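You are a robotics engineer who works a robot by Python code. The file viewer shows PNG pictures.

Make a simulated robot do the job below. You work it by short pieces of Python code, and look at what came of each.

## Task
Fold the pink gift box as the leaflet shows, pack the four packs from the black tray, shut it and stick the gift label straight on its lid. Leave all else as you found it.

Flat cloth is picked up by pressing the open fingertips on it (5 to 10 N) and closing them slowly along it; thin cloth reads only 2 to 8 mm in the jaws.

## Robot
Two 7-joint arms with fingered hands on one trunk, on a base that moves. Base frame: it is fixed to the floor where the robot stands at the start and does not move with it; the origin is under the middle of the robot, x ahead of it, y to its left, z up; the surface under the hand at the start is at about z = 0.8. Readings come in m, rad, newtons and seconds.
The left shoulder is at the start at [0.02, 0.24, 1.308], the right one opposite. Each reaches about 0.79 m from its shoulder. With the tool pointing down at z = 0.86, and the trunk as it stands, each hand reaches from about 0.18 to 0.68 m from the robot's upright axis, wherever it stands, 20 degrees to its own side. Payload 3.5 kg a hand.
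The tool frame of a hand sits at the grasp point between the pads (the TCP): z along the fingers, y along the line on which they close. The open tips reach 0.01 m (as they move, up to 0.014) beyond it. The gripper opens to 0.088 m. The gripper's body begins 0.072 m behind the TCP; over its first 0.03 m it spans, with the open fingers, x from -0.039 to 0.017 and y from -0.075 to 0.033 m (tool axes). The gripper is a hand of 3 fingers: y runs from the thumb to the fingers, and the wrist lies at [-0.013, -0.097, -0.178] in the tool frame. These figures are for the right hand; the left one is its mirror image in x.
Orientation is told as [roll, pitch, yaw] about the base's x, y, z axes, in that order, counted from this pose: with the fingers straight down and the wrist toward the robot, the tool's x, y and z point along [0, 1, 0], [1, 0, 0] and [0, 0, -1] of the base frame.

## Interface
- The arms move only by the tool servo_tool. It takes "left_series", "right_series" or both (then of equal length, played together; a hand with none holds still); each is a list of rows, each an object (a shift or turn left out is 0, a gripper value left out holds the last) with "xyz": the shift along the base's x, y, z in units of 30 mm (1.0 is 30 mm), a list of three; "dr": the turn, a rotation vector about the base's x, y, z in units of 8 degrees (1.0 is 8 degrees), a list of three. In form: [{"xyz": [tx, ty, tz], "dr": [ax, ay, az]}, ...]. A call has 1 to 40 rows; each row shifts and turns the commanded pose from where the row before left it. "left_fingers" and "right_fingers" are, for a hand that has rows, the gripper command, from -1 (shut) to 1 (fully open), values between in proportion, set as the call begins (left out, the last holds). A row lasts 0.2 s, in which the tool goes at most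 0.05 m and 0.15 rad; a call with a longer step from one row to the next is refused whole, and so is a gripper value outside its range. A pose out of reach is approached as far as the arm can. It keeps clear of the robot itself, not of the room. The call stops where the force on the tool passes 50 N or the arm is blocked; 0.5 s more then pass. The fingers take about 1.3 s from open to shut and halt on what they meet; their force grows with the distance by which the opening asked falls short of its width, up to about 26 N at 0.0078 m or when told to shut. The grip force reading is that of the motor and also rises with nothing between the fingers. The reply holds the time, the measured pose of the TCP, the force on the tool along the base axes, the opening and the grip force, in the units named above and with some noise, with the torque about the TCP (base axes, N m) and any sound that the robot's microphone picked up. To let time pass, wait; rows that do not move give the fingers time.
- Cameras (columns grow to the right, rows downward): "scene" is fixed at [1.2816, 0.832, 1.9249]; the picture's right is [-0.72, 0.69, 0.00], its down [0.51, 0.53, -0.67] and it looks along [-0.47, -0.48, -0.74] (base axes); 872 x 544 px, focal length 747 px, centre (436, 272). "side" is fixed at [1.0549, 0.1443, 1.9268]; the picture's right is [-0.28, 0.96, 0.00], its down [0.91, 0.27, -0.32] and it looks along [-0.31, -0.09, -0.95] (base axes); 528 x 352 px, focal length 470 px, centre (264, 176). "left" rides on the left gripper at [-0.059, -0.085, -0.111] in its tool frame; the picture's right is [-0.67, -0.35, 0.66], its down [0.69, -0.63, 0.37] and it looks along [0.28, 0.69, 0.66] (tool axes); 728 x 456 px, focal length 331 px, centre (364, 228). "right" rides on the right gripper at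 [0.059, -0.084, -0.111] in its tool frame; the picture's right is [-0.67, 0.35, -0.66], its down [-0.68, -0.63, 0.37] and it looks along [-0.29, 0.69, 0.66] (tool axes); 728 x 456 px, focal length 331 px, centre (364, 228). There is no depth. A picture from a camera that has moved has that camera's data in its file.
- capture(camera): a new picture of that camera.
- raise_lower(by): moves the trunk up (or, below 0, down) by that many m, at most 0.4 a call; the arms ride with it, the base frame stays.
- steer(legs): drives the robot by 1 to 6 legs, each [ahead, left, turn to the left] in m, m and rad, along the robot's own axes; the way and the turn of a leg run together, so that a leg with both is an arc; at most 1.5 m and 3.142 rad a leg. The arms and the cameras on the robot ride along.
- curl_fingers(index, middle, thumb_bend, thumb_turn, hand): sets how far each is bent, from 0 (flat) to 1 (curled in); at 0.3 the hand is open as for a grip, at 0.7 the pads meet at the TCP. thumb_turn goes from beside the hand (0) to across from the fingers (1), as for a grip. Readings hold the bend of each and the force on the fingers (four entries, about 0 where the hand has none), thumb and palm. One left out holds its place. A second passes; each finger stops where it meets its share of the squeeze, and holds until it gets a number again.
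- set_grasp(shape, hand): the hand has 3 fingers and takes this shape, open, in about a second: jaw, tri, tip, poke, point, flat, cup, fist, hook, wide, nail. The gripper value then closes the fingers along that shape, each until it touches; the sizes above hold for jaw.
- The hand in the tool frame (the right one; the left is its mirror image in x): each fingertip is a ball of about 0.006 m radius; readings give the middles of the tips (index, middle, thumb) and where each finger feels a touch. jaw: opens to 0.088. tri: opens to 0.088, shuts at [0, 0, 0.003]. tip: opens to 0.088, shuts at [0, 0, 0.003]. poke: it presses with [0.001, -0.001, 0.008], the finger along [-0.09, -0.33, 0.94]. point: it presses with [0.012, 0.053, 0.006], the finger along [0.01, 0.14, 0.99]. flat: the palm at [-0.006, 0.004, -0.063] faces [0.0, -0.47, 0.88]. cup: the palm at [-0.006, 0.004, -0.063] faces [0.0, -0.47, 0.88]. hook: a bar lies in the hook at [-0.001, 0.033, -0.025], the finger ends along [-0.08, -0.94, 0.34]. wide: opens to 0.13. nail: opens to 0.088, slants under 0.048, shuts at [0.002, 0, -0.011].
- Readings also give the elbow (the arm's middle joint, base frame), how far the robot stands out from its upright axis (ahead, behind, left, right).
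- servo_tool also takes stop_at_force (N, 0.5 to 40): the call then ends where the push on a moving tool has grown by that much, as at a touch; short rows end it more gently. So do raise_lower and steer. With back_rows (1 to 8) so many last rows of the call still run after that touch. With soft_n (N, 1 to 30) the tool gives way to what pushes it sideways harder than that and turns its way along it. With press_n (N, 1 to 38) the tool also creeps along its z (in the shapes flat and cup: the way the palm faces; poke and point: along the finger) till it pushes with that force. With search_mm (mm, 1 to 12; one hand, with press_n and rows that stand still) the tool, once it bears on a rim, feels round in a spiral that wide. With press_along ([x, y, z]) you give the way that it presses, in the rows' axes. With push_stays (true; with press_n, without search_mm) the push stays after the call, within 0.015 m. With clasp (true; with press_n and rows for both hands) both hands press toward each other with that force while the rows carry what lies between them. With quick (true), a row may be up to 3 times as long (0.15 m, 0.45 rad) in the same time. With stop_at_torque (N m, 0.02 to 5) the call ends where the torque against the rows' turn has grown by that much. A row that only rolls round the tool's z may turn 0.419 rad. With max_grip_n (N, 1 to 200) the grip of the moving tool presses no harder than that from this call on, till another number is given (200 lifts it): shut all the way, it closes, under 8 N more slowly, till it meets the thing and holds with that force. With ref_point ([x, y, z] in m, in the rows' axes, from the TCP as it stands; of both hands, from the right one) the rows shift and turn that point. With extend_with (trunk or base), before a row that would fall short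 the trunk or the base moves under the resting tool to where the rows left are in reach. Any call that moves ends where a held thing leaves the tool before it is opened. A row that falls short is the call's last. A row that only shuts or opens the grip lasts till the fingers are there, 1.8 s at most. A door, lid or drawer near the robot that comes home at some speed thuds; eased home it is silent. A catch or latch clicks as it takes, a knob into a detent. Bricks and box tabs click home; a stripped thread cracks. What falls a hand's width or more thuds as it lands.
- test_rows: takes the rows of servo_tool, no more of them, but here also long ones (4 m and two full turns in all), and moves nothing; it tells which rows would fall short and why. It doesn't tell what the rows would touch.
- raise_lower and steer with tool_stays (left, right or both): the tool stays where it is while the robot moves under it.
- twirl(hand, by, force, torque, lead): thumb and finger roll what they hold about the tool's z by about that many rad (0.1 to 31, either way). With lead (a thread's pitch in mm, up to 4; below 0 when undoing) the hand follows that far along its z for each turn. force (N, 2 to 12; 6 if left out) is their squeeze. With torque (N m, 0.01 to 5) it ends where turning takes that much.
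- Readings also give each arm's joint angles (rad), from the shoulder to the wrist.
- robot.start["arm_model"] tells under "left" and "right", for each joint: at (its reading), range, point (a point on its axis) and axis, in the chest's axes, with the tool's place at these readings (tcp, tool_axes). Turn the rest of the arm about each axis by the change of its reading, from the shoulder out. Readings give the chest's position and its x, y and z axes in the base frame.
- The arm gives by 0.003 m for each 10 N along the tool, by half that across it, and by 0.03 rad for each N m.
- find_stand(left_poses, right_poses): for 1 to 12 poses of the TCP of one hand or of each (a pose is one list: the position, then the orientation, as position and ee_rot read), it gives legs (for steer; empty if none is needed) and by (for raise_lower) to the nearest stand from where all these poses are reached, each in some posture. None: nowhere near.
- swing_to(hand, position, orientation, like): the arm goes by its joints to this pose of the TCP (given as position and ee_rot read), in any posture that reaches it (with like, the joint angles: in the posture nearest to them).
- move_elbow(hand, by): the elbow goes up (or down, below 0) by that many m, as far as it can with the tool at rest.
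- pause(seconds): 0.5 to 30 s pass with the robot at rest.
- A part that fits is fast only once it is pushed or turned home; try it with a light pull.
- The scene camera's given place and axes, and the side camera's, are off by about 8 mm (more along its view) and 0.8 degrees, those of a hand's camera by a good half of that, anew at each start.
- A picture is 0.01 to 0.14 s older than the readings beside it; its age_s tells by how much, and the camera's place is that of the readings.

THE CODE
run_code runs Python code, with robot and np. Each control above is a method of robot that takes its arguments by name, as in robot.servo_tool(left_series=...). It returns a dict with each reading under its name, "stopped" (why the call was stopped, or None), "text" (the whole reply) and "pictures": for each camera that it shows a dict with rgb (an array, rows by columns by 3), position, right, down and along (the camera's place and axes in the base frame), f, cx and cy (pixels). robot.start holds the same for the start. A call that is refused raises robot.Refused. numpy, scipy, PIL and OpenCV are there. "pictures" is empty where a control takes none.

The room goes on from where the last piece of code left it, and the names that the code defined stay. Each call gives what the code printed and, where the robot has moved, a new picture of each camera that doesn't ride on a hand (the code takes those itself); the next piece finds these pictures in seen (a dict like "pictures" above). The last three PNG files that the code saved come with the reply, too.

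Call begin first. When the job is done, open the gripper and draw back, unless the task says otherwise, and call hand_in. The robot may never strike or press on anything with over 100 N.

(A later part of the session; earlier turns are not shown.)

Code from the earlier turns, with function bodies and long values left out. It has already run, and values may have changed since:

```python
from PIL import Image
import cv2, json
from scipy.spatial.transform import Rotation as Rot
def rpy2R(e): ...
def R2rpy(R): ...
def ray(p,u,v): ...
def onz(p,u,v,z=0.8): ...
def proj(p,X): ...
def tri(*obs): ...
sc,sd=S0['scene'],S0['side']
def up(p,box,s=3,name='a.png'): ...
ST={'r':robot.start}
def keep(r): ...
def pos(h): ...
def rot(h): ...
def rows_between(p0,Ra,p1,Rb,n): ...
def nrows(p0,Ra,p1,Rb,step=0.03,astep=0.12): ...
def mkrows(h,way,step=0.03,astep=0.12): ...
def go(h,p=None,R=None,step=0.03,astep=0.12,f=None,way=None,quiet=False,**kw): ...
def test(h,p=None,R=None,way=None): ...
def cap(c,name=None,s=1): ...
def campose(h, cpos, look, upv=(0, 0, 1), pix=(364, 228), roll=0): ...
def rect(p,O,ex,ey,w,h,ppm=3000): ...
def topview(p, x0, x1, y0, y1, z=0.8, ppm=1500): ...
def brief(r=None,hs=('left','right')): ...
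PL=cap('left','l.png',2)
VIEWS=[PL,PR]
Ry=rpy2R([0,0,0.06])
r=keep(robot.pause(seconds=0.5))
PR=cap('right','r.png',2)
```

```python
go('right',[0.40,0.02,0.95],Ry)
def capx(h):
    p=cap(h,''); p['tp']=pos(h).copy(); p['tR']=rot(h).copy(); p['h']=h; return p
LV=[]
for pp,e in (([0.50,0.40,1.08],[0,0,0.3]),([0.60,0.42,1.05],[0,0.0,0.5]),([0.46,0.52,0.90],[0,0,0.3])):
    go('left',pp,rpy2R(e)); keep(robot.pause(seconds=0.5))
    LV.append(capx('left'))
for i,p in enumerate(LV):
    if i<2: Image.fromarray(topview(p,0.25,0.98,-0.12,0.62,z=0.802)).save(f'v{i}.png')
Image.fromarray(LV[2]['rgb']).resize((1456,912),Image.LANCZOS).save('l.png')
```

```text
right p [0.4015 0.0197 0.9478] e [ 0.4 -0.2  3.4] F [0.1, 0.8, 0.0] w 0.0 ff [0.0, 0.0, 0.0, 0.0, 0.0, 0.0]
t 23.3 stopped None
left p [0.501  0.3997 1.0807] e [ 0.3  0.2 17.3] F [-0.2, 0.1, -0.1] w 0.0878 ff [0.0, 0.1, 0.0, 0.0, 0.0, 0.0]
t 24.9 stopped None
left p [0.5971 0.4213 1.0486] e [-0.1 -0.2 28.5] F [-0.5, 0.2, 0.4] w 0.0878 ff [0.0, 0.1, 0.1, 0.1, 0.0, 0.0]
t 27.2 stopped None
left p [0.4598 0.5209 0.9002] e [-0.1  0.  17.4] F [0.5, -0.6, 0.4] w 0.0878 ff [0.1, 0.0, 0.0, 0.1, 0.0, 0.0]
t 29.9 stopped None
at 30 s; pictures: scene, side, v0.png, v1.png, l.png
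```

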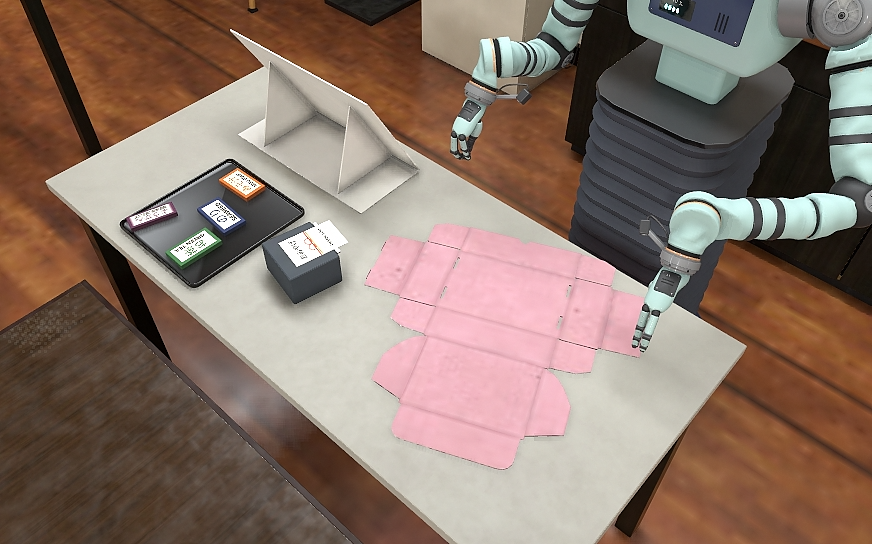

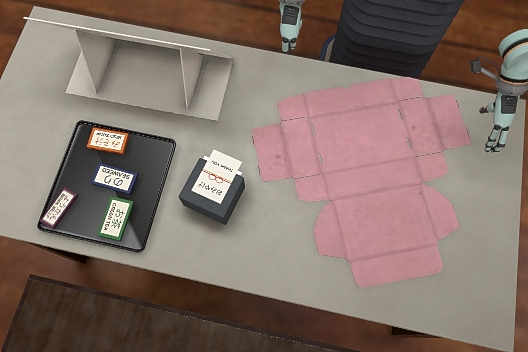

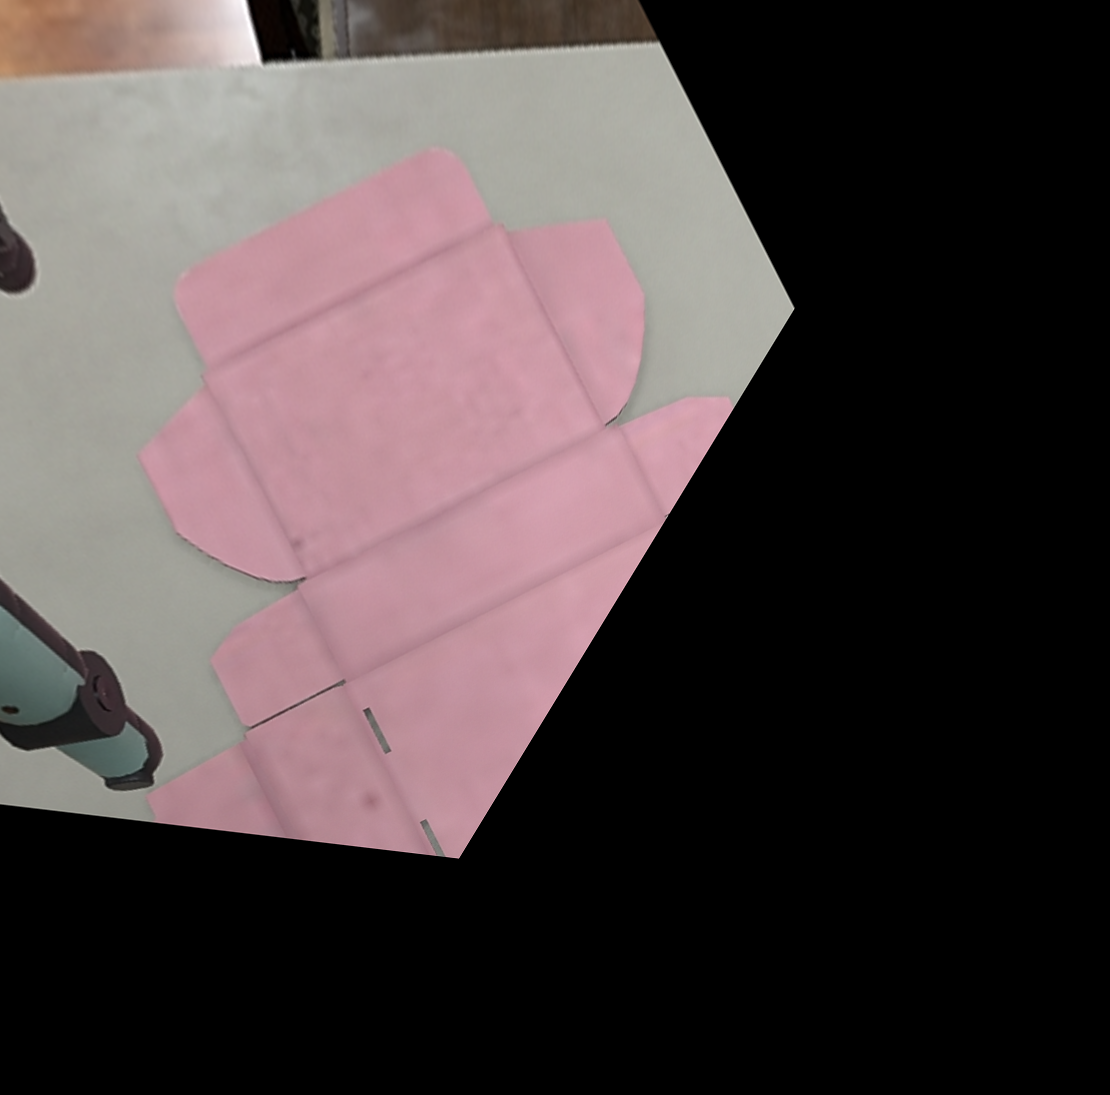

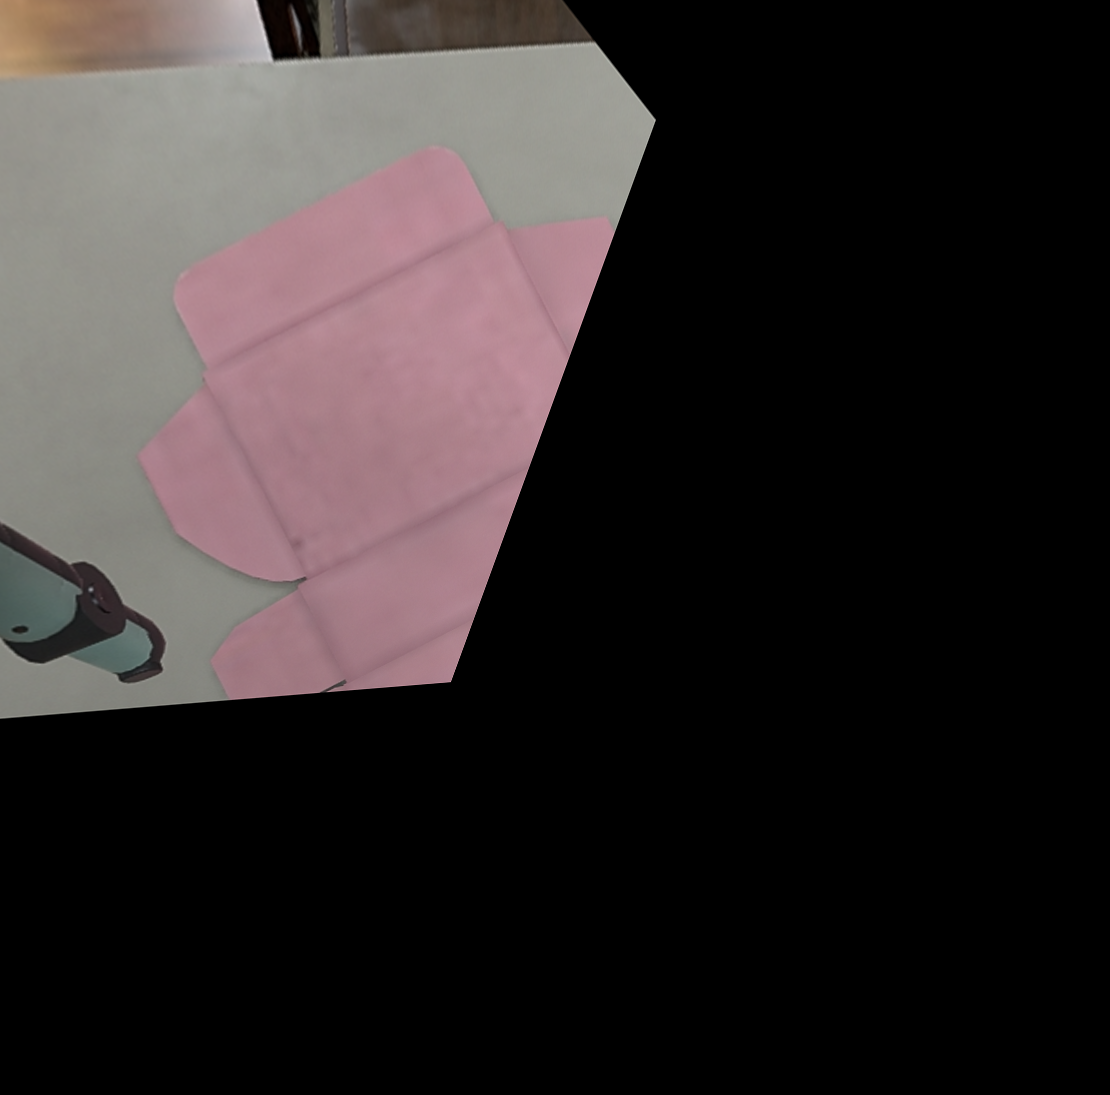

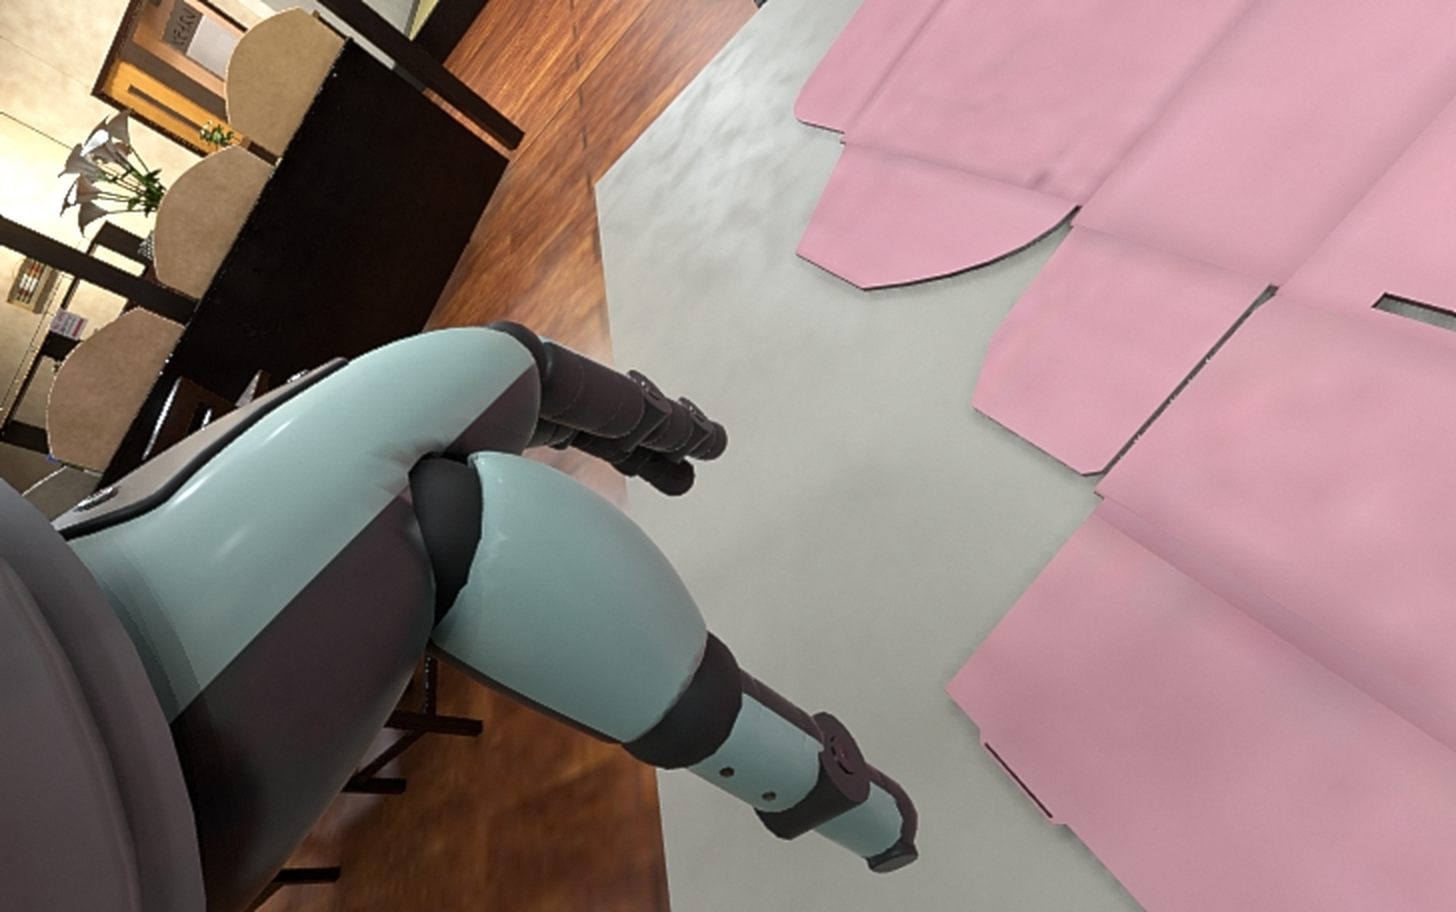

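```python
from PIL import ImageDraw
BX={'c':np.array([0.5073,0.244,0.8]),'a':np.radians(27.5)}
def baxes():
    a=BX['a'];return np.array([np.sin(a),-np.cos(a),0]),np.array([np.cos(a),np.sin(a),0]),np.array([0,0,1.])
def B2W(u,v,w=0):
    U,V,W=baxes();return BX['c']+u*U+v*V+w*W
def W2B(X):
    U,V,W=baxes();return (np.array(X)-BX['c'])@np.array([U,V,W]).T
def bview(p,u0,u1,v0,v1,w=0.002,ppm=2000,grid=0.02):
    U,V,W=baxes()
    im=Image.fromarray(rect(p,B2W(u0,v1,w),U,-V,u1-u0,v1-v0,ppm));d=ImageDraw.Draw(im,'RGBA')
    if grid:
        for u in np.arange(np.ceil(u0/grid)*grid,u1,grid):
            x=(u-u0)*ppm;d.line([(x,0),(x,im.height)],fill=(0,0,255,50));d.text((x+2,2),f'{u*1000:.0f}',fill=(255,255,0))
        for v in np.arange(np.ceil(v0/grid)*grid,v1,grid):
            y=(v1-v)*ppm;d.line([(0,y),(im.width,y)],fill=(0,0,255,50));d.text((2,y+2),f'{v*1000:.0f}',fill=(255,255,0))
    return im
bview(PL,-0.3,0.3,-0.18,0.4).save('a.png')
bview(VIEWS[1],-0.3,0.3,-0.18,0.4).save('b.png')
bview(sd,-0.3,0.3,-0.18,0.4).save('c.png')
```

```text
at 30 s; pictures: a.png, b.png, c.png
```

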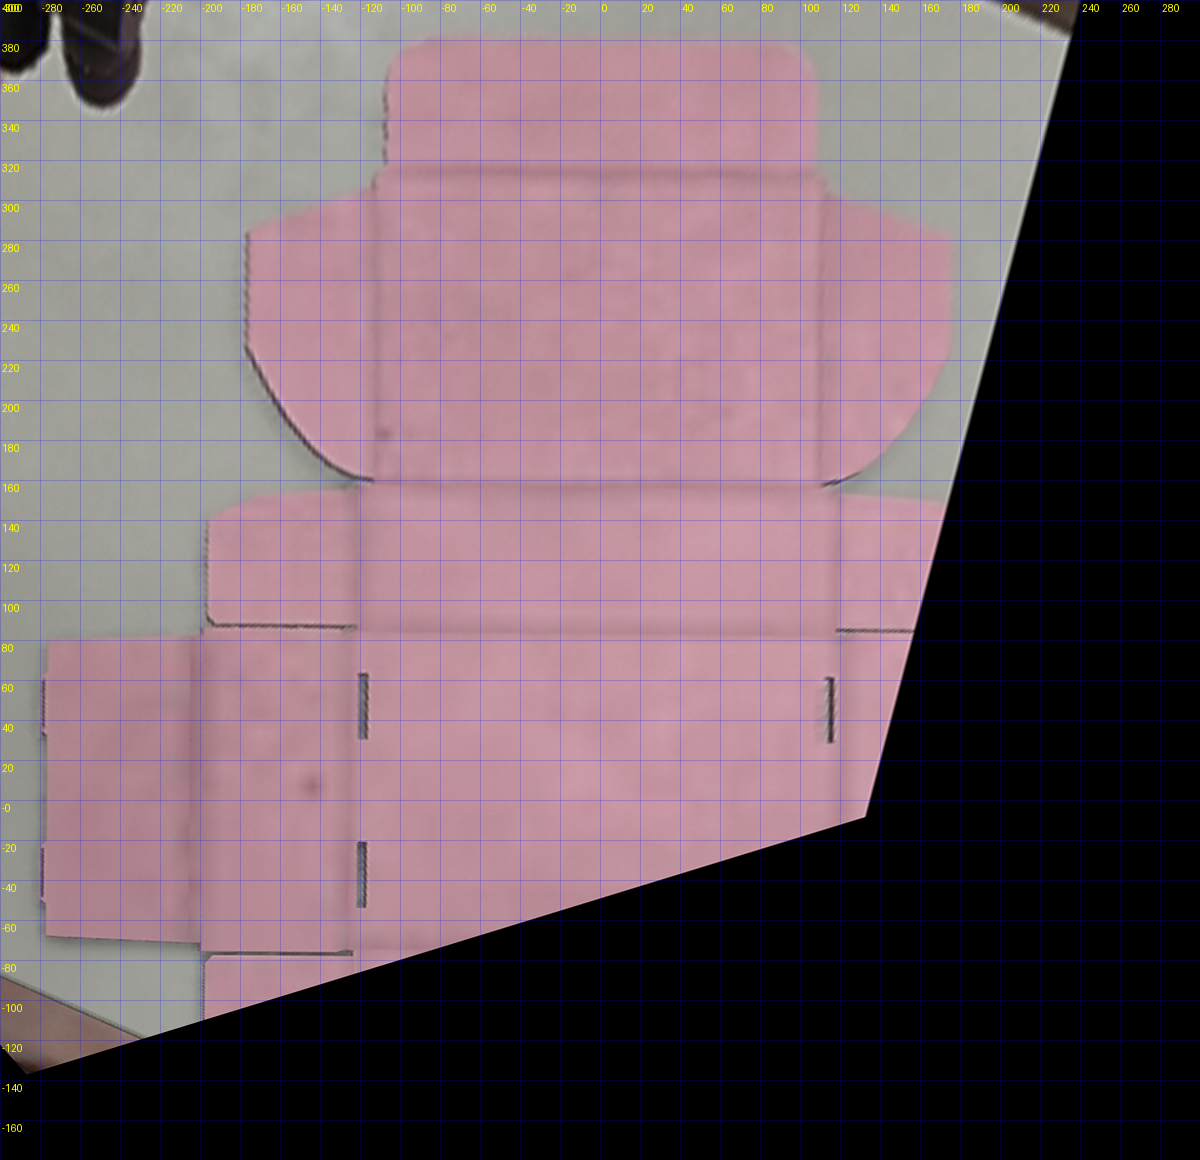

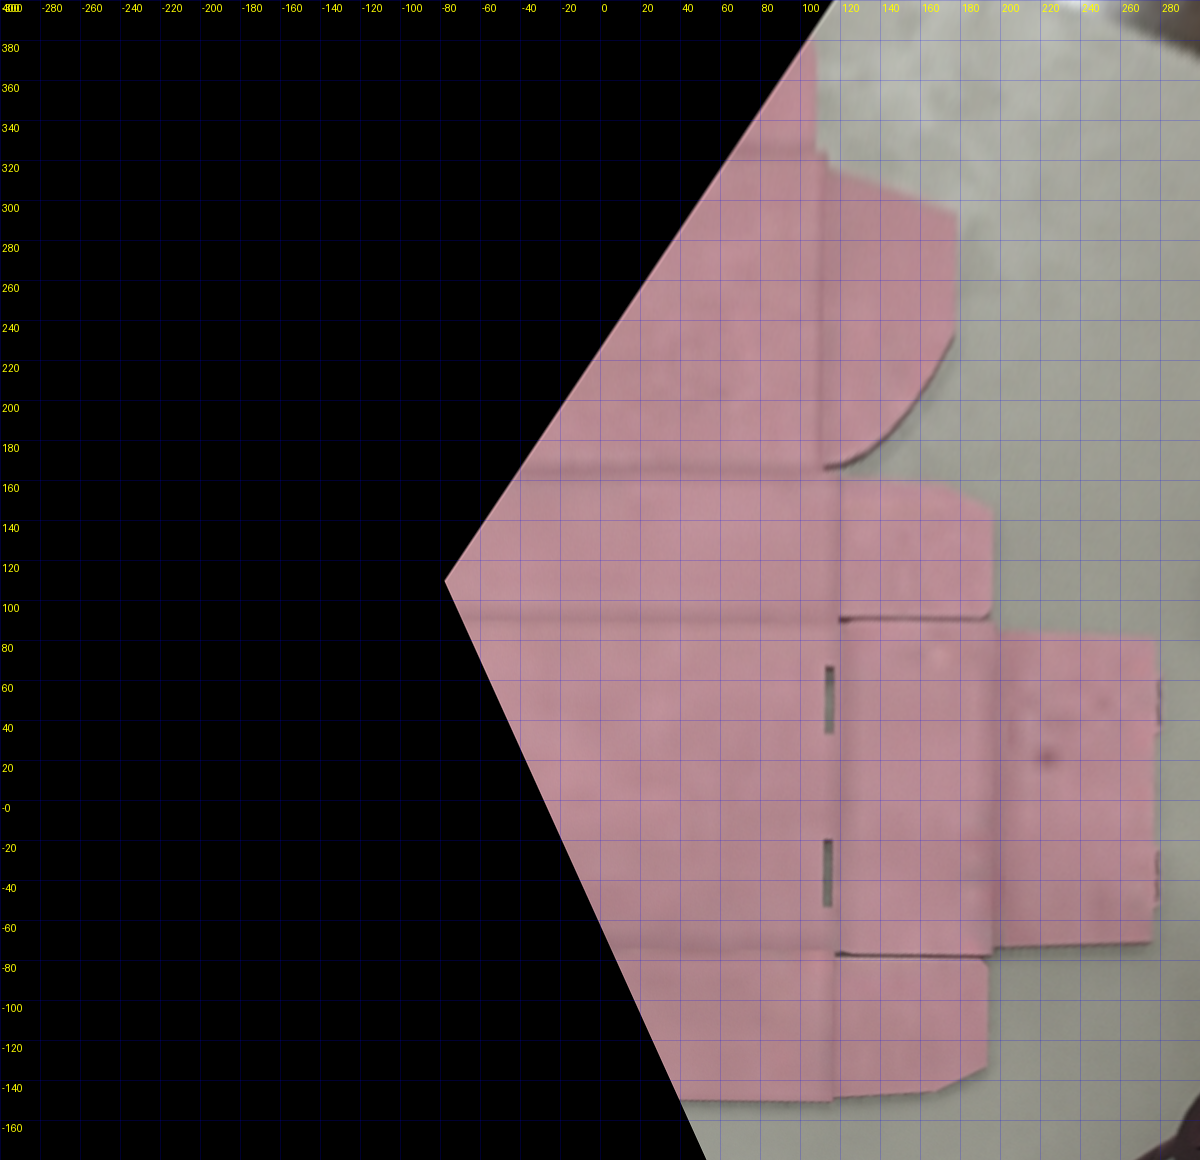

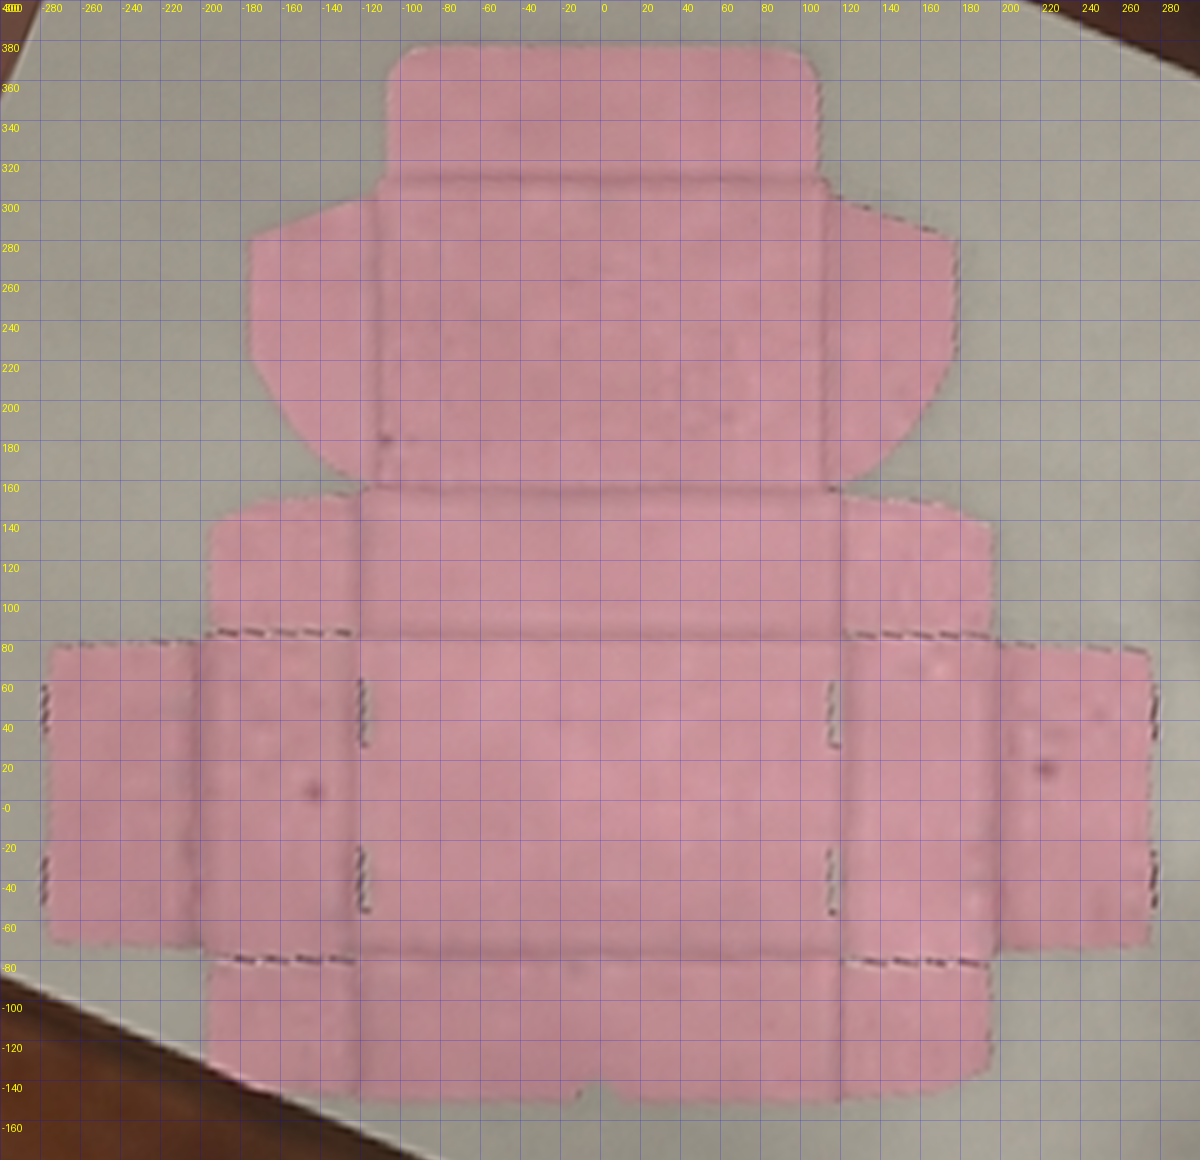

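```python
from scipy.optimize import least_squares
from scipy.ndimage import map_coordinates
# straight outline edges of right half (mm), counter-clockwise
EDG=[((20,-152.5),(115,-152.5)),((126,-150.2),(168,-147.3)),((196.5,-130),(196.5,-90)),((210,-75.6),(270,-73.2)),((275,-22),(275,22)),((270,73.2),(210,75.6)),((196.5,90),(196.5,130)),((168,147.3),(130,150)),((176.5,228),(176.5,274)),((171,280.8),(118,298)),((108,314),(108,352)),((85,375),(0,375))]
def pinkness(rgb):
    a=cv2.GaussianBlur(rgb.astype(np.float32),(0,0),0.6);return (a[...,0]-a[...,1])/(a.sum(-1)/3+20)
def corr(p,x,h=None):
    q=dict(p);C=np.array([p['right'],p['down'],p['along']]).T
    C2=C@Rot.from_rotvec(x[3:6]).as_matrix()
    q['position']=np.array(p['position'])+C@x[:3];q['right'],q['down'],q['along']=C2.T
    return q
OBS=[('scene',sc),('side',sd),('left',robot.start and PL)]+[('left',p) for p in LV]+[('right',p) for p in VIEWS[1:]]
names=['scene','side','left','right']
def mpts(x):
    c=np.array([x[0],x[1],0.8015]);a=x[2];U=np.array([np.sin(a),-np.cos(a),0]);V=np.array([np.cos(a),np.sin(a),0])
    P=[];N=[]
    for k,(a0,a1) in enumerate(EDG):
        a0=np.array(a0,float);a1=np.array(a1,float);t=(a1-a0)/np.linalg.norm(a1-a0);n=np.array([t[1],-t[0]])
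        for s in np.linspace(0,1,7):
            q=(a0+(a1-a0)*s)/1000+n*x[3+k]
            for m in (1,-1):
                P.append(c+m*q[0]*U+q[1]*V);N.append(m*n[0]*U+n[1]*V)
    return np.array(P),np.array(N)
nE=len(EDG);x=np.zeros(3+nE+24);x[:3]=[*B2W(-0.0015,0.0025)[:2],BX['a']]
x[3+nE:3+nE+3]=np.array([sc['right'],sc['down'],sc['along']])@[0,0.014,0]
def camx(x,n): i=3+nE+6*names.index(n);return x[i:i+6]
PK=[pinkness(p['rgb']) for n,p in OBS]
for it,rng in enumerate((0.014,0.008,0.004,0.003)):
    P,N=mpts(x);M=[]
    for (n,p),pk in zip(OBS,PK):
        q=corr(p,camx(x,n));ss=np.linspace(-rng,rng,41);idx=[];pix=[]
        for i in range(len(P)):
            X=P[i]+ss[:,None]*N[i]
            if ((X-q['position'])@q['along']).min()<0.03: continue
            uv=proj(q,X)
            if uv.min()<2 or uv[:,0].max()>pk.shape[1]-3 or uv[:,1].max()>pk.shape[0]-3: continue
            v=map_coordinates(pk,[uv[:,1]-0.5,uv[:,0]-0.5],order=1)
            if v[0]<0.15 or abs(v[-1])>0.06: continue
            th=(v[:4].mean()+v[-4:].mean())/2;j=np.argmax(v<th)
            if j==0: continue
            f=(v[j-1]-th)/(v[j-1]-v[j]);idx.append(i);pix.append(uv[j-1]+f*(uv[j]-uv[j-1]))
        M.append((np.array(idx,int),np.array(pix).reshape(-1,2)))
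    def res(x,split=False):
        P,N=mpts(x);out=[]
        for (n,p),(idx,pix) in zip(OBS,M):
            q=corr(p,camx(x,n))
            d=q['along']+np.outer((pix[:,0]-q['cx'])/q['f'],q['right'])+np.outer((pix[:,1]-q['cy'])/q['f'],q['down'])
            X=q['position']+d*((0.8015-q['position'][2])/d[:,2])[:,None]
            out.append(((X-P[idx])*N[idx]).sum(1)/0.001)
        if split:return out
        out.append(x[3:3+nE]/0.002)
        for n in names:
            s=1 if n in('scene','side') else 0.55
            out.append(camx(x,n)/np.array([.005,.005,.008,.009,.009,.009])/s*3)
        return np.concatenate(out)
    x=least_squares(res,x,loss='soft_l1',x_scale=0.001).x
    print(it,[(len(o),round(float(np.std(o)),2)) for o in res(x,True) if len(o)])
print(x[:2],np.degrees(x[2]),x[3:3+nE]*1000)
CC={n:camx(x,n).copy() for n in names}
for n in names: print(n,CC[n][:3]*1000,np.degrees(CC[n][3:]))
XE=x[3:3+nE].copy();BX={'c':np.array([x[0],x[1],0.8]),'a':x[2]}
```

```text
0 [(164, 0.58), (155, 0.3), (99, 0.3), (81, 0.76), (58, 0.46), (47, 0.55), (67, 0.65), (41, 1.68), (27, 0.73)]
1 [(167, 0.55), (160, 0.26), (102, 0.27), (84, 0.66), (59, 0.41), (48, 0.45), (74, 0.29), (54, 0.43), (42, 0.46)]
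2 [(165, 0.27), (119, 0.16), (102, 0.22), (84, 0.34), (61, 0.35), (48, 0.32), (75, 0.19), (55, 0.3), (44, 0.35)]
3 [(153, 0.23), (6, 0.23), (81, 0.26), (83, 0.2), (61, 0.28), (49, 0.23), (75, 0.16), (44, 0.18), (44, 0.31)]
[0.5121 0.2441] 26.96138765803562 [ 0.2341  0.2513 -0.9122  1.1477  0.3852  1.1106 -0.9862  0.2169  0.2078  0.6353  0.0329 -0.2883]
scene [-2.8093 -0.6771 -8.6663] [-0.3053  0.3063  0.0125]
side [-0.6987  0.1496 -1.0043] [-0.0116 -0.1347  0.1825]
left [-3.0082 -3.2894  1.349 ] [ 0.1333  0.4614 -0.0693]
right [-1.6617  1.9449 10.4492] [-0.1564 -0.0821 -0.0566]
at 30 s; pictures: none, as the robot has not moved
```

```python
def cap(c,name='',s=2):
    r=robot.capture(camera=c);p=corr(r['pictures'][c],CC[c])
    if name: Image.fromarray(p['rgb']).resize((int(p['rgb'].shape[1]*s),int(p['rgb'].shape[0]*s)),Image.LANCZOS).save(name)
    return p
def tips(h): return pos(h)+np.array(ST['r'][h+'_fingertips'])@rot(h).T
def Rz(a): return Rot.from_euler('z',a).as_matrix()
def E(r,p,y): return rpy2R(np.radians([r,p,y]))
def still(h,n=3,f=None,quiet=False,**kw):
    a={h+'_series':[{} for _ in range(n)]}
    if f is not None:a[h+'_fingers']=f
    r=keep(robot.servo_tool(**a,**kw))
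    if not quiet: brief(r,(h,))
    return r
def fitblank(views,edges=None,guess=None,rngs=(0.02,0.008,0.004)):
    x=np.zeros(3+nE);x[3:]=XE;g=guess or BX;x[:3]=[g['c'][0],g['c'][1],g['a']]
    PK=[pinkness(p['rgb']) for p in views]
    for rng in rngs:
        P,N=mpts(x);I=[];XX=[]
        for q,pk in zip(views,PK):
            ss=np.linspace(-rng,rng,41)
            for i in range(len(P)):
                if edges is not None and (i//14,1 if i%2==0 else -1) not in edges: continue
                X=P[i]+ss[:,None]*N[i]
                if ((X-q['position'])@q['along']).min()<0.03: continue
                uv=proj(q,X)
                if uv.min()<2 or uv[:,0].max()>pk.shape[1]-3 or uv[:,1].max()>pk.shape[0]-3: continue
                v=map_coordinates(pk,[uv[:,1]-0.5,uv[:,0]-0.5],order=1)
                if v[0]<0.15 or abs(v[-1])>0.06: continue
                th=(v[:4].mean()+v[-4:].mean())/2;j=np.argmax(v<th)
                if j==0: continue
                f=(v[j-1]-th)/(v[j-1]-v[j]);I.append(i);XX.append(X[j-1]+f*(X[j]-X[j-1]))
        XX=np.array(XX)
        def res(y):
            P,N=mpts(np.r_[y,XE]);return ((XX-P[I])*N[I]).sum(1)/0.001
        s=least_squares(res,x[:3],loss='cauchy',x_scale=0.001);x[:3]=s.x
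    print('fit',x[:2],np.degrees(x[2]),len(I),np.median(abs(s.fun)))
    return {'c':np.array([x[0],x[1],0.8]),'a':x[2]}
go('left',[0.42,0.56,1.0],E(0,0,0))
pA=B2W(0,0.02)
go('right',way=[([0.45,0.12,0.93],E(0,0,25)),(pA+[0,0,0.03],E(0,0,35))],f=1)
go('right',pA+[0,0,0.005],step=0.003,stop_at_force=3)
r=still('right',5,press_n=10)
print(tips('right'))
```

```text
left p [0.4209 0.5605 0.9997] e [ 0.   0.1 -0.1] F [-0.2, 0.0, -0.7] w 0.0878 ff [0.0, 0.0, 0.1, 0.1, 0.0, 0.1]
t 31.7 stopped None
right p [0.5304 0.2537 0.8327] e [-0.2 -0.1 34.5] F [0.6, 0.0, 0.1] w 0.0825 ff [0.0, 0.0, 0.1, 0.1, 0.0, 0.0]
t 34.3 stopped None
right p [0.53   0.2528 0.8109] e [ 0.  -0.2 34.5] F [-1.5, -0.3, -0.6] w 0.082 ff [0.0, 0.3, 0.1, 0.0, 0.1, 0.0]
  >> right_touch: [-, [-0.0059, 0.0529, 0.0086], -]
  >> stopped in row 9 (right hand): the force on the tool changed by as much as was asked; the commanded pose now lies on the row's line, as far along as the tool got
t 36.6 stopped stopped in row 9 (right hand): the force on the tool changed by as much as was asked; the commanded pose now lies on the row's line, as far along as the tool got
right p [0.5299 0.2522 0.8115] e [ 0.1 -1.  34.8] F [-1.1, -0.4, 11.6] w 0.0822 ff [0.0, 10.8, 0.0, 0.0, 0.4, 0.0]
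  >> left_mean force: [-0.05, 0.0, -0.12]
  >> right_mean force: [-1.32, -0.74, 8.15]
  >> right_touch: [-, [-0.0094, 0.052, 0.0095], -]
t 37.9 stopped None
[[0.5674 0.2842 0.8098]
 [0.5754 0.2732 0.8098]
 [0.4887 0.2235 0.8098]]
at 38 s; pictures: scene, side
```

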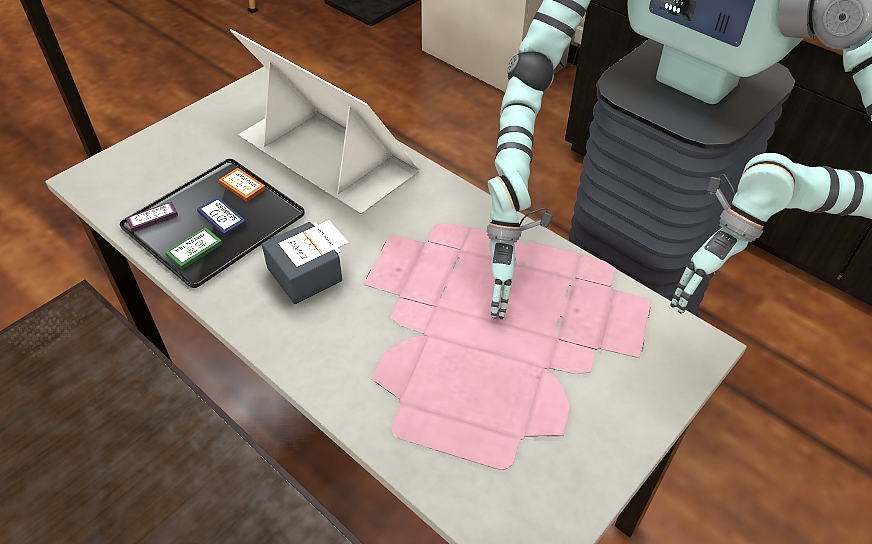

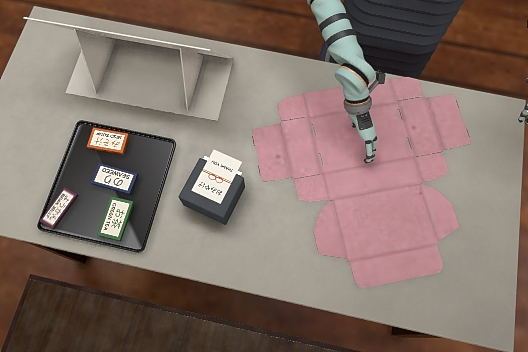

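```python
def rowturn(axis,deg,n): return [{'dr':list(np.array(axis)*deg/n/8)} for _ in range(n)]
r=keep(robot.servo_tool(right_series=rowturn(rot('right')[:,0],-2.0,4)+[{}]*3,press_n=10));brief(r,('right',))
```

```text
right p [0.5301 0.2525 0.8111] e [ 0.3 -2.1 34.8] F [-0.8, -2.0, 10.6] w 0.0807 ff [0.0, 4.8, 0.0, 0.0, 6.2, 0.0]
  >> left_mean force: [0.05, 0.31, -0.1]
  >> right_mean force: [-0.13, -0.86, 9.24]
  >> right_touch: [-, [-0.0087, 0.0532, 0.0103], [0.0014, -0.0546, 0.0062]]
t 39.8 stopped None
at 40 s; pictures: scene, side
```

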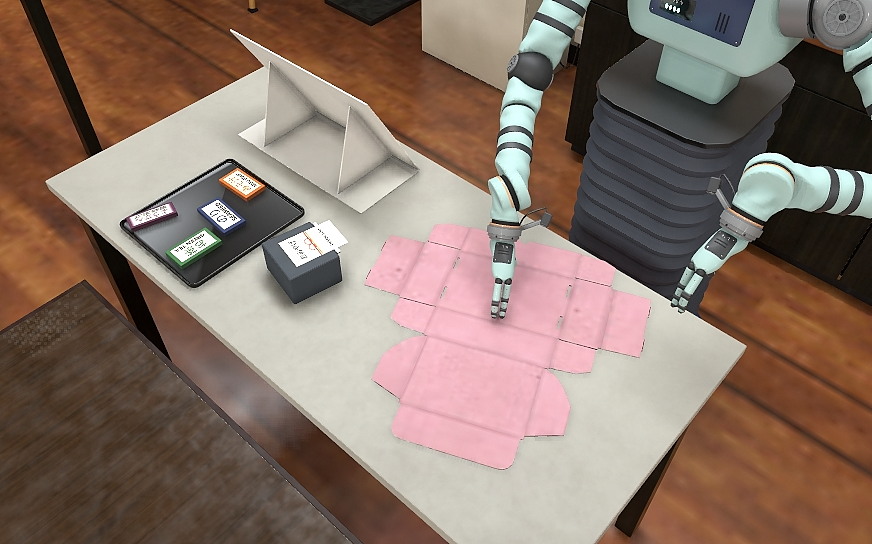

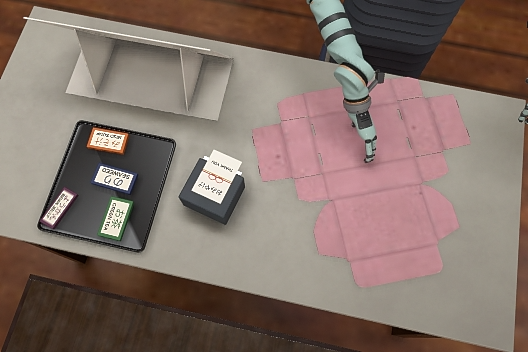

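```python
def slide(h,c_new,a_new,n=20,press=10):
    b=W2B(pos(h));U=np.array([np.sin(a_new),-np.cos(a_new),0]);V=np.array([np.cos(a_new),np.sin(a_new),0])
    p1=np.array([c_new[0],c_new[1],0])+b[0]*U+b[1]*V;p1[2]=pos(h)[2]
    rows=rows_between(pos(h),rot(h),p1,Rz(a_new-BX['a'])@rot(h),n)
    r=keep(robot.servo_tool(**{h+'_series':rows},press_n=press));brief(r,(h,))
    return {'c':np.array([c_new[0],c_new[1],0.8]),'a':a_new}
g=slide('right',[0.485,0.29],np.radians(3.2))
BX=fitblank([cap('scene'),cap('side')],guess=g)
```

```text
right p [0.5044 0.2915 0.8109] e [ 0.1 -1.7 11.4] F [1.8, -2.6, 9.8] w 0.078 ff [0.0, 1.5, 0.0, 0.1, 8.2, 0.0]
  >> right_touch: [-, [-0.0086, 0.0523, 0.0108], [0.0027, -0.0523, 0.007]]
t 46.3 stopped None
fit [0.4956 0.295 ] 3.6109741029832008 29 0.5362247346506016
at 47 s; pictures: scene, side
```

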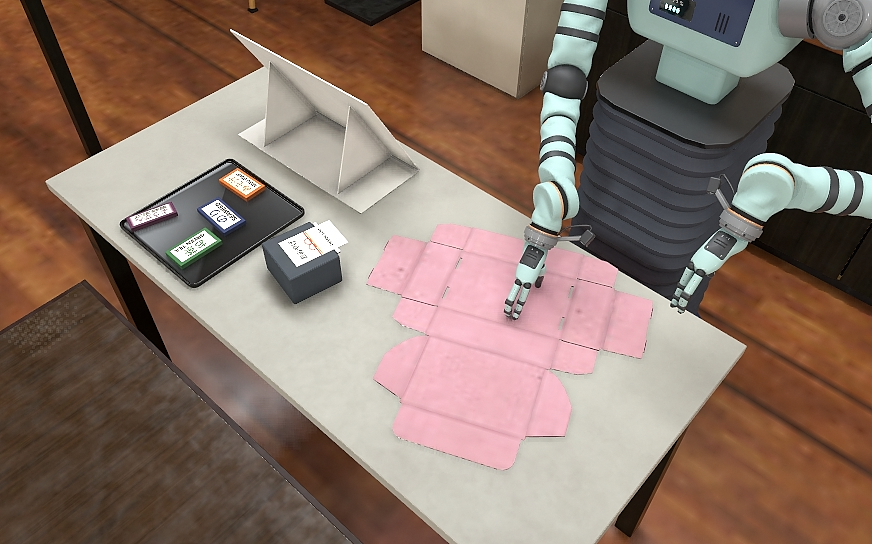

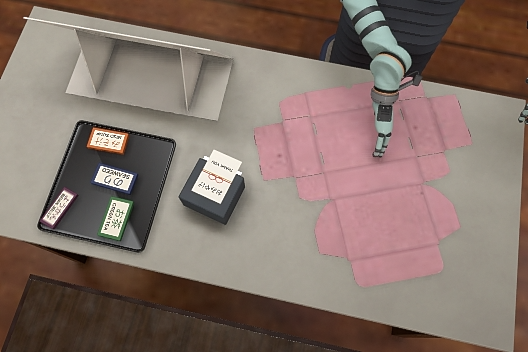

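```python
go('right',pos('right')+[0,0,0.03],f=1)
go('right',[0.50,0.17,0.93],E(0,0,0))
BX=fitblank([cap('scene'),cap('side')],guess={'c':np.array([0.5121,0.2441,0.8]),'a':np.radians(27)})
for roll in (0,30,60,90):
    p,R=campose('left',np.array([0.47,0.34,0.96]),[0.50,0.17,0.96],pix=(520,170),roll=roll)
    print(roll,p,np.degrees(R2rpy(R)),'wrist',p+R@[0.013,-0.097,-0.178]);test('left',p,R)
```

```text
right p [0.5051 0.2898 0.8361] e [ 0.1 -1.9 11.3] F [-0.7, 0.9, -1.0] w 0.0881 ff [0.0, 0.0, 0.0, 0.1, 0.0, 0.1]
t 50.1 stopped None
right p [0.5001 0.1676 0.9329] e [0.2 0.  0. ] F [-0.2, 0.3, 0.0] w 0.0881 ff [0.1, 0.0, 0.0, 0.0, 0.1, 0.0]
t 51.8 stopped None
fit [0.5097 0.2477] 26.581339156343557 259 0.14570282655008418
0 [0.5508 0.2218 0.9105] [-54.949  -31.6425 -32.285 ] wrist [0.5222 0.4211 0.9376]
left hand would fall short: row 10 (row 10: the arm is stretched; short by 0.036 m and 0.14 rad; the last pose is in reach with the trunk moved by -0.15 m; with extend_with the robot looks for a place from which the rows are in reach)
left fingertips at the last pose, as now bent (base frame): [[0.581, 0.195, 0.939], [0.591, 0.197, 0.929], [0.514, 0.242, 0.884]]
30 [0.5674 0.2247 0.9467] [-23.1769 -50.2826 -53.6976] wrist [0.5246 0.4215 0.9733]
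left hand would fall short: row 11 (row 11: the arm is stretched; short by 0.02 m and 0.087 rad; the last pose is in reach with the trunk moved by -0.1 m; with extend_with the robot looks for a place from which the rows are in reach)
left fingertips at the last pose, as now bent (base frame): [[0.581, 0.195, 0.985], [0.595, 0.198, 0.981], [0.548, 0.248, 0.908]]
60 [0.564  0.2241 0.9864] [ 26.3109 -53.8704 -93.6736] wrist [0.5091 0.4188 1.0055]
every row is in reach
left fingertips at the last pose, as now bent (base frame): [[0.558, 0.191, 1.024], [0.571, 0.194, 1.028], [0.566, 0.251, 0.946]]
90 [0.5414 0.2201 1.0191] [  65.0226  -39.0314 -122.4739] wrist [0.4798 0.4136 1.0255]
every row is in reach
left fingertips at the last pose, as now bent (base frame): [[0.518, 0.183, 1.046], [0.528, 0.185, 1.056], [0.562, 0.25, 0.987]]
at 52 s; pictures: scene, side
```

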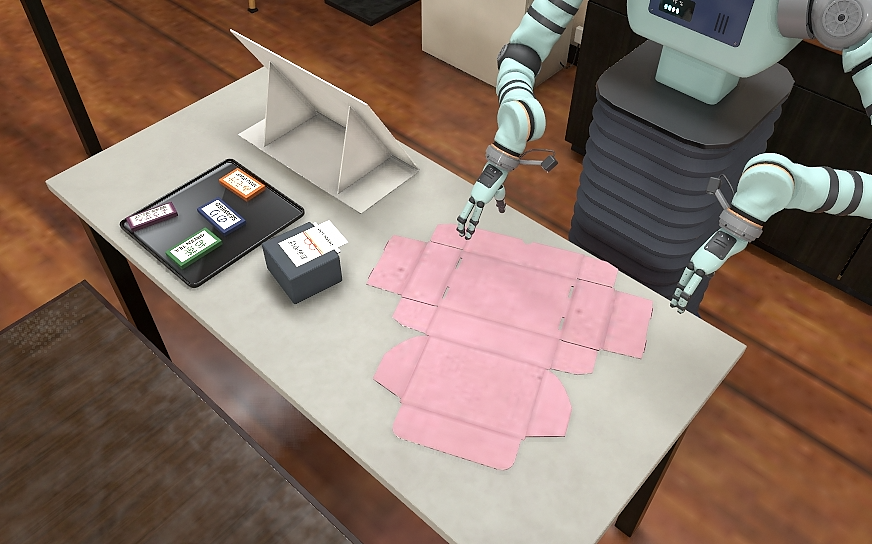

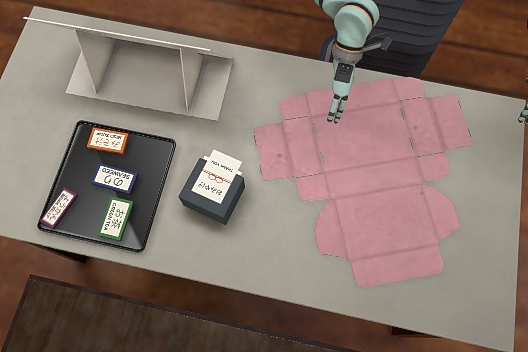

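```python
p,R=campose('left',np.array([0.48,0.385,0.95]),[0.50,0.17,0.96],pix=(510,170),roll=60)
go('left',p,R)
def handview(P,h='right',xo=0.0,ppm=3000):
    R=rot(h);O=pos(h)+R@[xo,0.11,-0.12]
    im=Image.fromarray(rect(P,O,-R[:,1],R[:,2],0.2,0.145,ppm));d=ImageDraw.Draw(im,'RGBA')
    for y in np.arange(-0.08,0.11,0.02): d.line([((0.11-y)*ppm,0),((0.11-y)*ppm,im.height)],fill=(0,0,255,60));d.text(((0.11-y)*ppm,2),f'{y*1000:.0f}',fill='yellow')
    for z in np.arange(-0.1,0.03,0.02): d.line([(0,(z+0.12)*ppm),(im.width,(z+0.12)*ppm)],fill=(0,0,255,60));d.text((2,(z+0.12)*ppm),f'{z*1000:.0f}',fill='yellow')
    for t in ST['r'][h+'_fingertips']:
        cx,cy=(0.11-t[1])*ppm,(t[2]+0.12)*ppm;d.ellipse([cx-2,cy-2,cx+2,cy+2],fill='red')
    return im
def sheet(ims,name,cols=3,labels=None):
    w,h=ims[0].size;rows=(len(ims)+cols-1)//cols;S=Image.new('RGB',(w*cols,h*rows))
    for i,im in enumerate(ims):
        if labels: ImageDraw.Draw(im).text((w-120,h-14),labels[i],fill='red')
        S.paste(im,((i%cols)*w,(i//cols)*h))
    S.save(name)
ims=[];lab=[]
for sh,fs in (('jaw',[1,0,-0.7,-1]),('nail',[1,0,-0.5,-1]),('tip',[0,-1]),('poke',[None]),('point',[None]),('flat',[None]),('hook',[None]),('cup',[None]),('fist',[None]),('wide',[None]),('tri',[-1])):
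    keep(robot.set_grasp(shape=sh,hand='right'))
    for f in fs:
        if f is not None: still('right',6,f=f,quiet=True)
        ims.append(handview(cap('left')));lab.append(f'{sh} {f}');print(lab[-1],ST['r']['right_fingertips'],ST['r']['right_bend'],ST['r']['right_gripper_width'])
sheet(ims[:6],'a.png',3,lab[:6]);sheet(ims[6:12],'b.png',3,lab[6:12]);sheet(ims[12:],'c.png',3,lab[12:])
```

```text
left p [0.5589 0.2637 0.9826] e [ 24.8 -55.1 -96.7] F [0.5, -0.3, -0.8] w 0.0878 ff [0.0, 0.0, 0.1, 0.1, 0.0, 0.0]
  >> left hand out of reach, approached as far as the arm can: row 15 (row 15: the arm is stretched; short by 0.006 m and 0.035 rad)
t 55.6 stopped None
jaw 1 [[0.0048, 0.049, 0.0025], [-0.0087, 0.0503, 0.0044], [0.0, -0.0498, 0.001]] [0.3, 0.3, 0.3, 0.97] 0.0881
jaw 0 [[0.0049, 0.0283, 0.0031], [-0.0086, 0.028, 0.0032], [0.0003, -0.0287, 0.0029]] [0.5, 0.5, 0.5, 1.0] 0.0439
jaw -0.7 [[0.0052, 0.0118, 0.0034], [-0.0094, 0.0128, 0.0033], [-0.0002, -0.0131, 0.0032]] [0.64, 0.64, 0.65, 1.0] 0.0123
jaw -1 [[0.0057, -0.0013, 0.0006], [-0.0107, -0.0009, 0.0006], [-0.0019, 0.0083, -0.002]] [0.73, 0.72, 0.7, 1.0] 0.0
nail 1 [[0.0008, 0.0489, 0.0015], [-0.0074, -0.0023, -0.0381], [0.0002, -0.0507, 0.0011]] [0.3, 0.93, 0.3, 0.97] 0.0875
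nail 0 [[-0.0001, 0.0276, -0.0108], [-0.0071, -0.0026, -0.0398], [0.0, -0.0291, -0.0109]] [0.57, 0.93, 0.38, 1.0] 0.0435
nail -0.5 [[0.0015, 0.017, -0.0097], [-0.0071, -0.0026, -0.0398], [0.0019, -0.0178, -0.0112]] [0.71, 0.93, 0.5, 1.0] 0.0217
nail -1 [[0.0034, 0.002, -0.0111], [-0.0069, -0.0033, -0.048], [0.0025, -0.0051, -0.0121]] [0.77, 1.0, 0.55, 1.0] 0.0
tip 0 [[0.0005, 0.0279, 0.0037], [-0.0072, -0.0031, -0.0396], [0.0003, -0.0284, 0.0017]] [0.5, 0.93, 0.5, 1.0] 0.0432
tip -1 [[0.0037, -0.0139, -0.0044], [-0.0071, -0.0013, -0.0431], [-0.0044, 0.0084, -0.0036]] [0.77, 0.96, 0.86, 1.0] 0.0
poke None [[0.0055, 0.0015, 0.0032], [-0.0084, -0.0028, -0.0342], [0.0062, 0.02, -0.0371]] [0.7, 0.89, 1.0, 1.0] 0.0
point None [[0.0115, 0.0531, -0.001], [-0.0081, -0.0068, -0.0461], [0.0161, 0.0277, -0.0222]] [0.28, 0.98, 1.0, 0.6] 0.0
flat None [[0.0103, 0.0784, -0.0175], [-0.0094, 0.0823, -0.01], [0.0336, 0.0462, -0.0381]] [0.03, 0.07, 0.35, 0.37] 0.0
hook None [[0.0066, 0.0294, -0.0119], [-0.0092, 0.0328, -0.008], [0.0416, 0.0425, -0.037]] [0.57, 0.5, 0.75, 0.13] 0.0401
cup None [[0.0146, 0.0814, -0.0209], [-0.0083, 0.0909, -0.0183], [0.0455, 0.035, -0.0299]] [0.0, 0.0, 0.72, 0.22] 0.0565
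fist None [[0.005, -0.0053, -0.0454], [-0.0078, -0.0064, -0.0445], [0.0181, 0.0179, -0.0166]] [0.97, 0.96, 0.89, 0.64] 0.0002
wide None [[0.005, 0.0675, -0.0108], [-0.0083, 0.0648, -0.0083], [0.0016, -0.0659, -0.0079]] [0.15, 0.2, 0.0, 0.82] 0.1064
tri -1 [[0.0065, -0.0006, 0.0024], [-0.0085, -0.0014, 0.0017], [-0.0005, -0.0023, 0.001]] [0.72, 0.72, 0.74, 1.0] 0.0
at 96 s; pictures: scene, side, a.png, b.png, c.png
```

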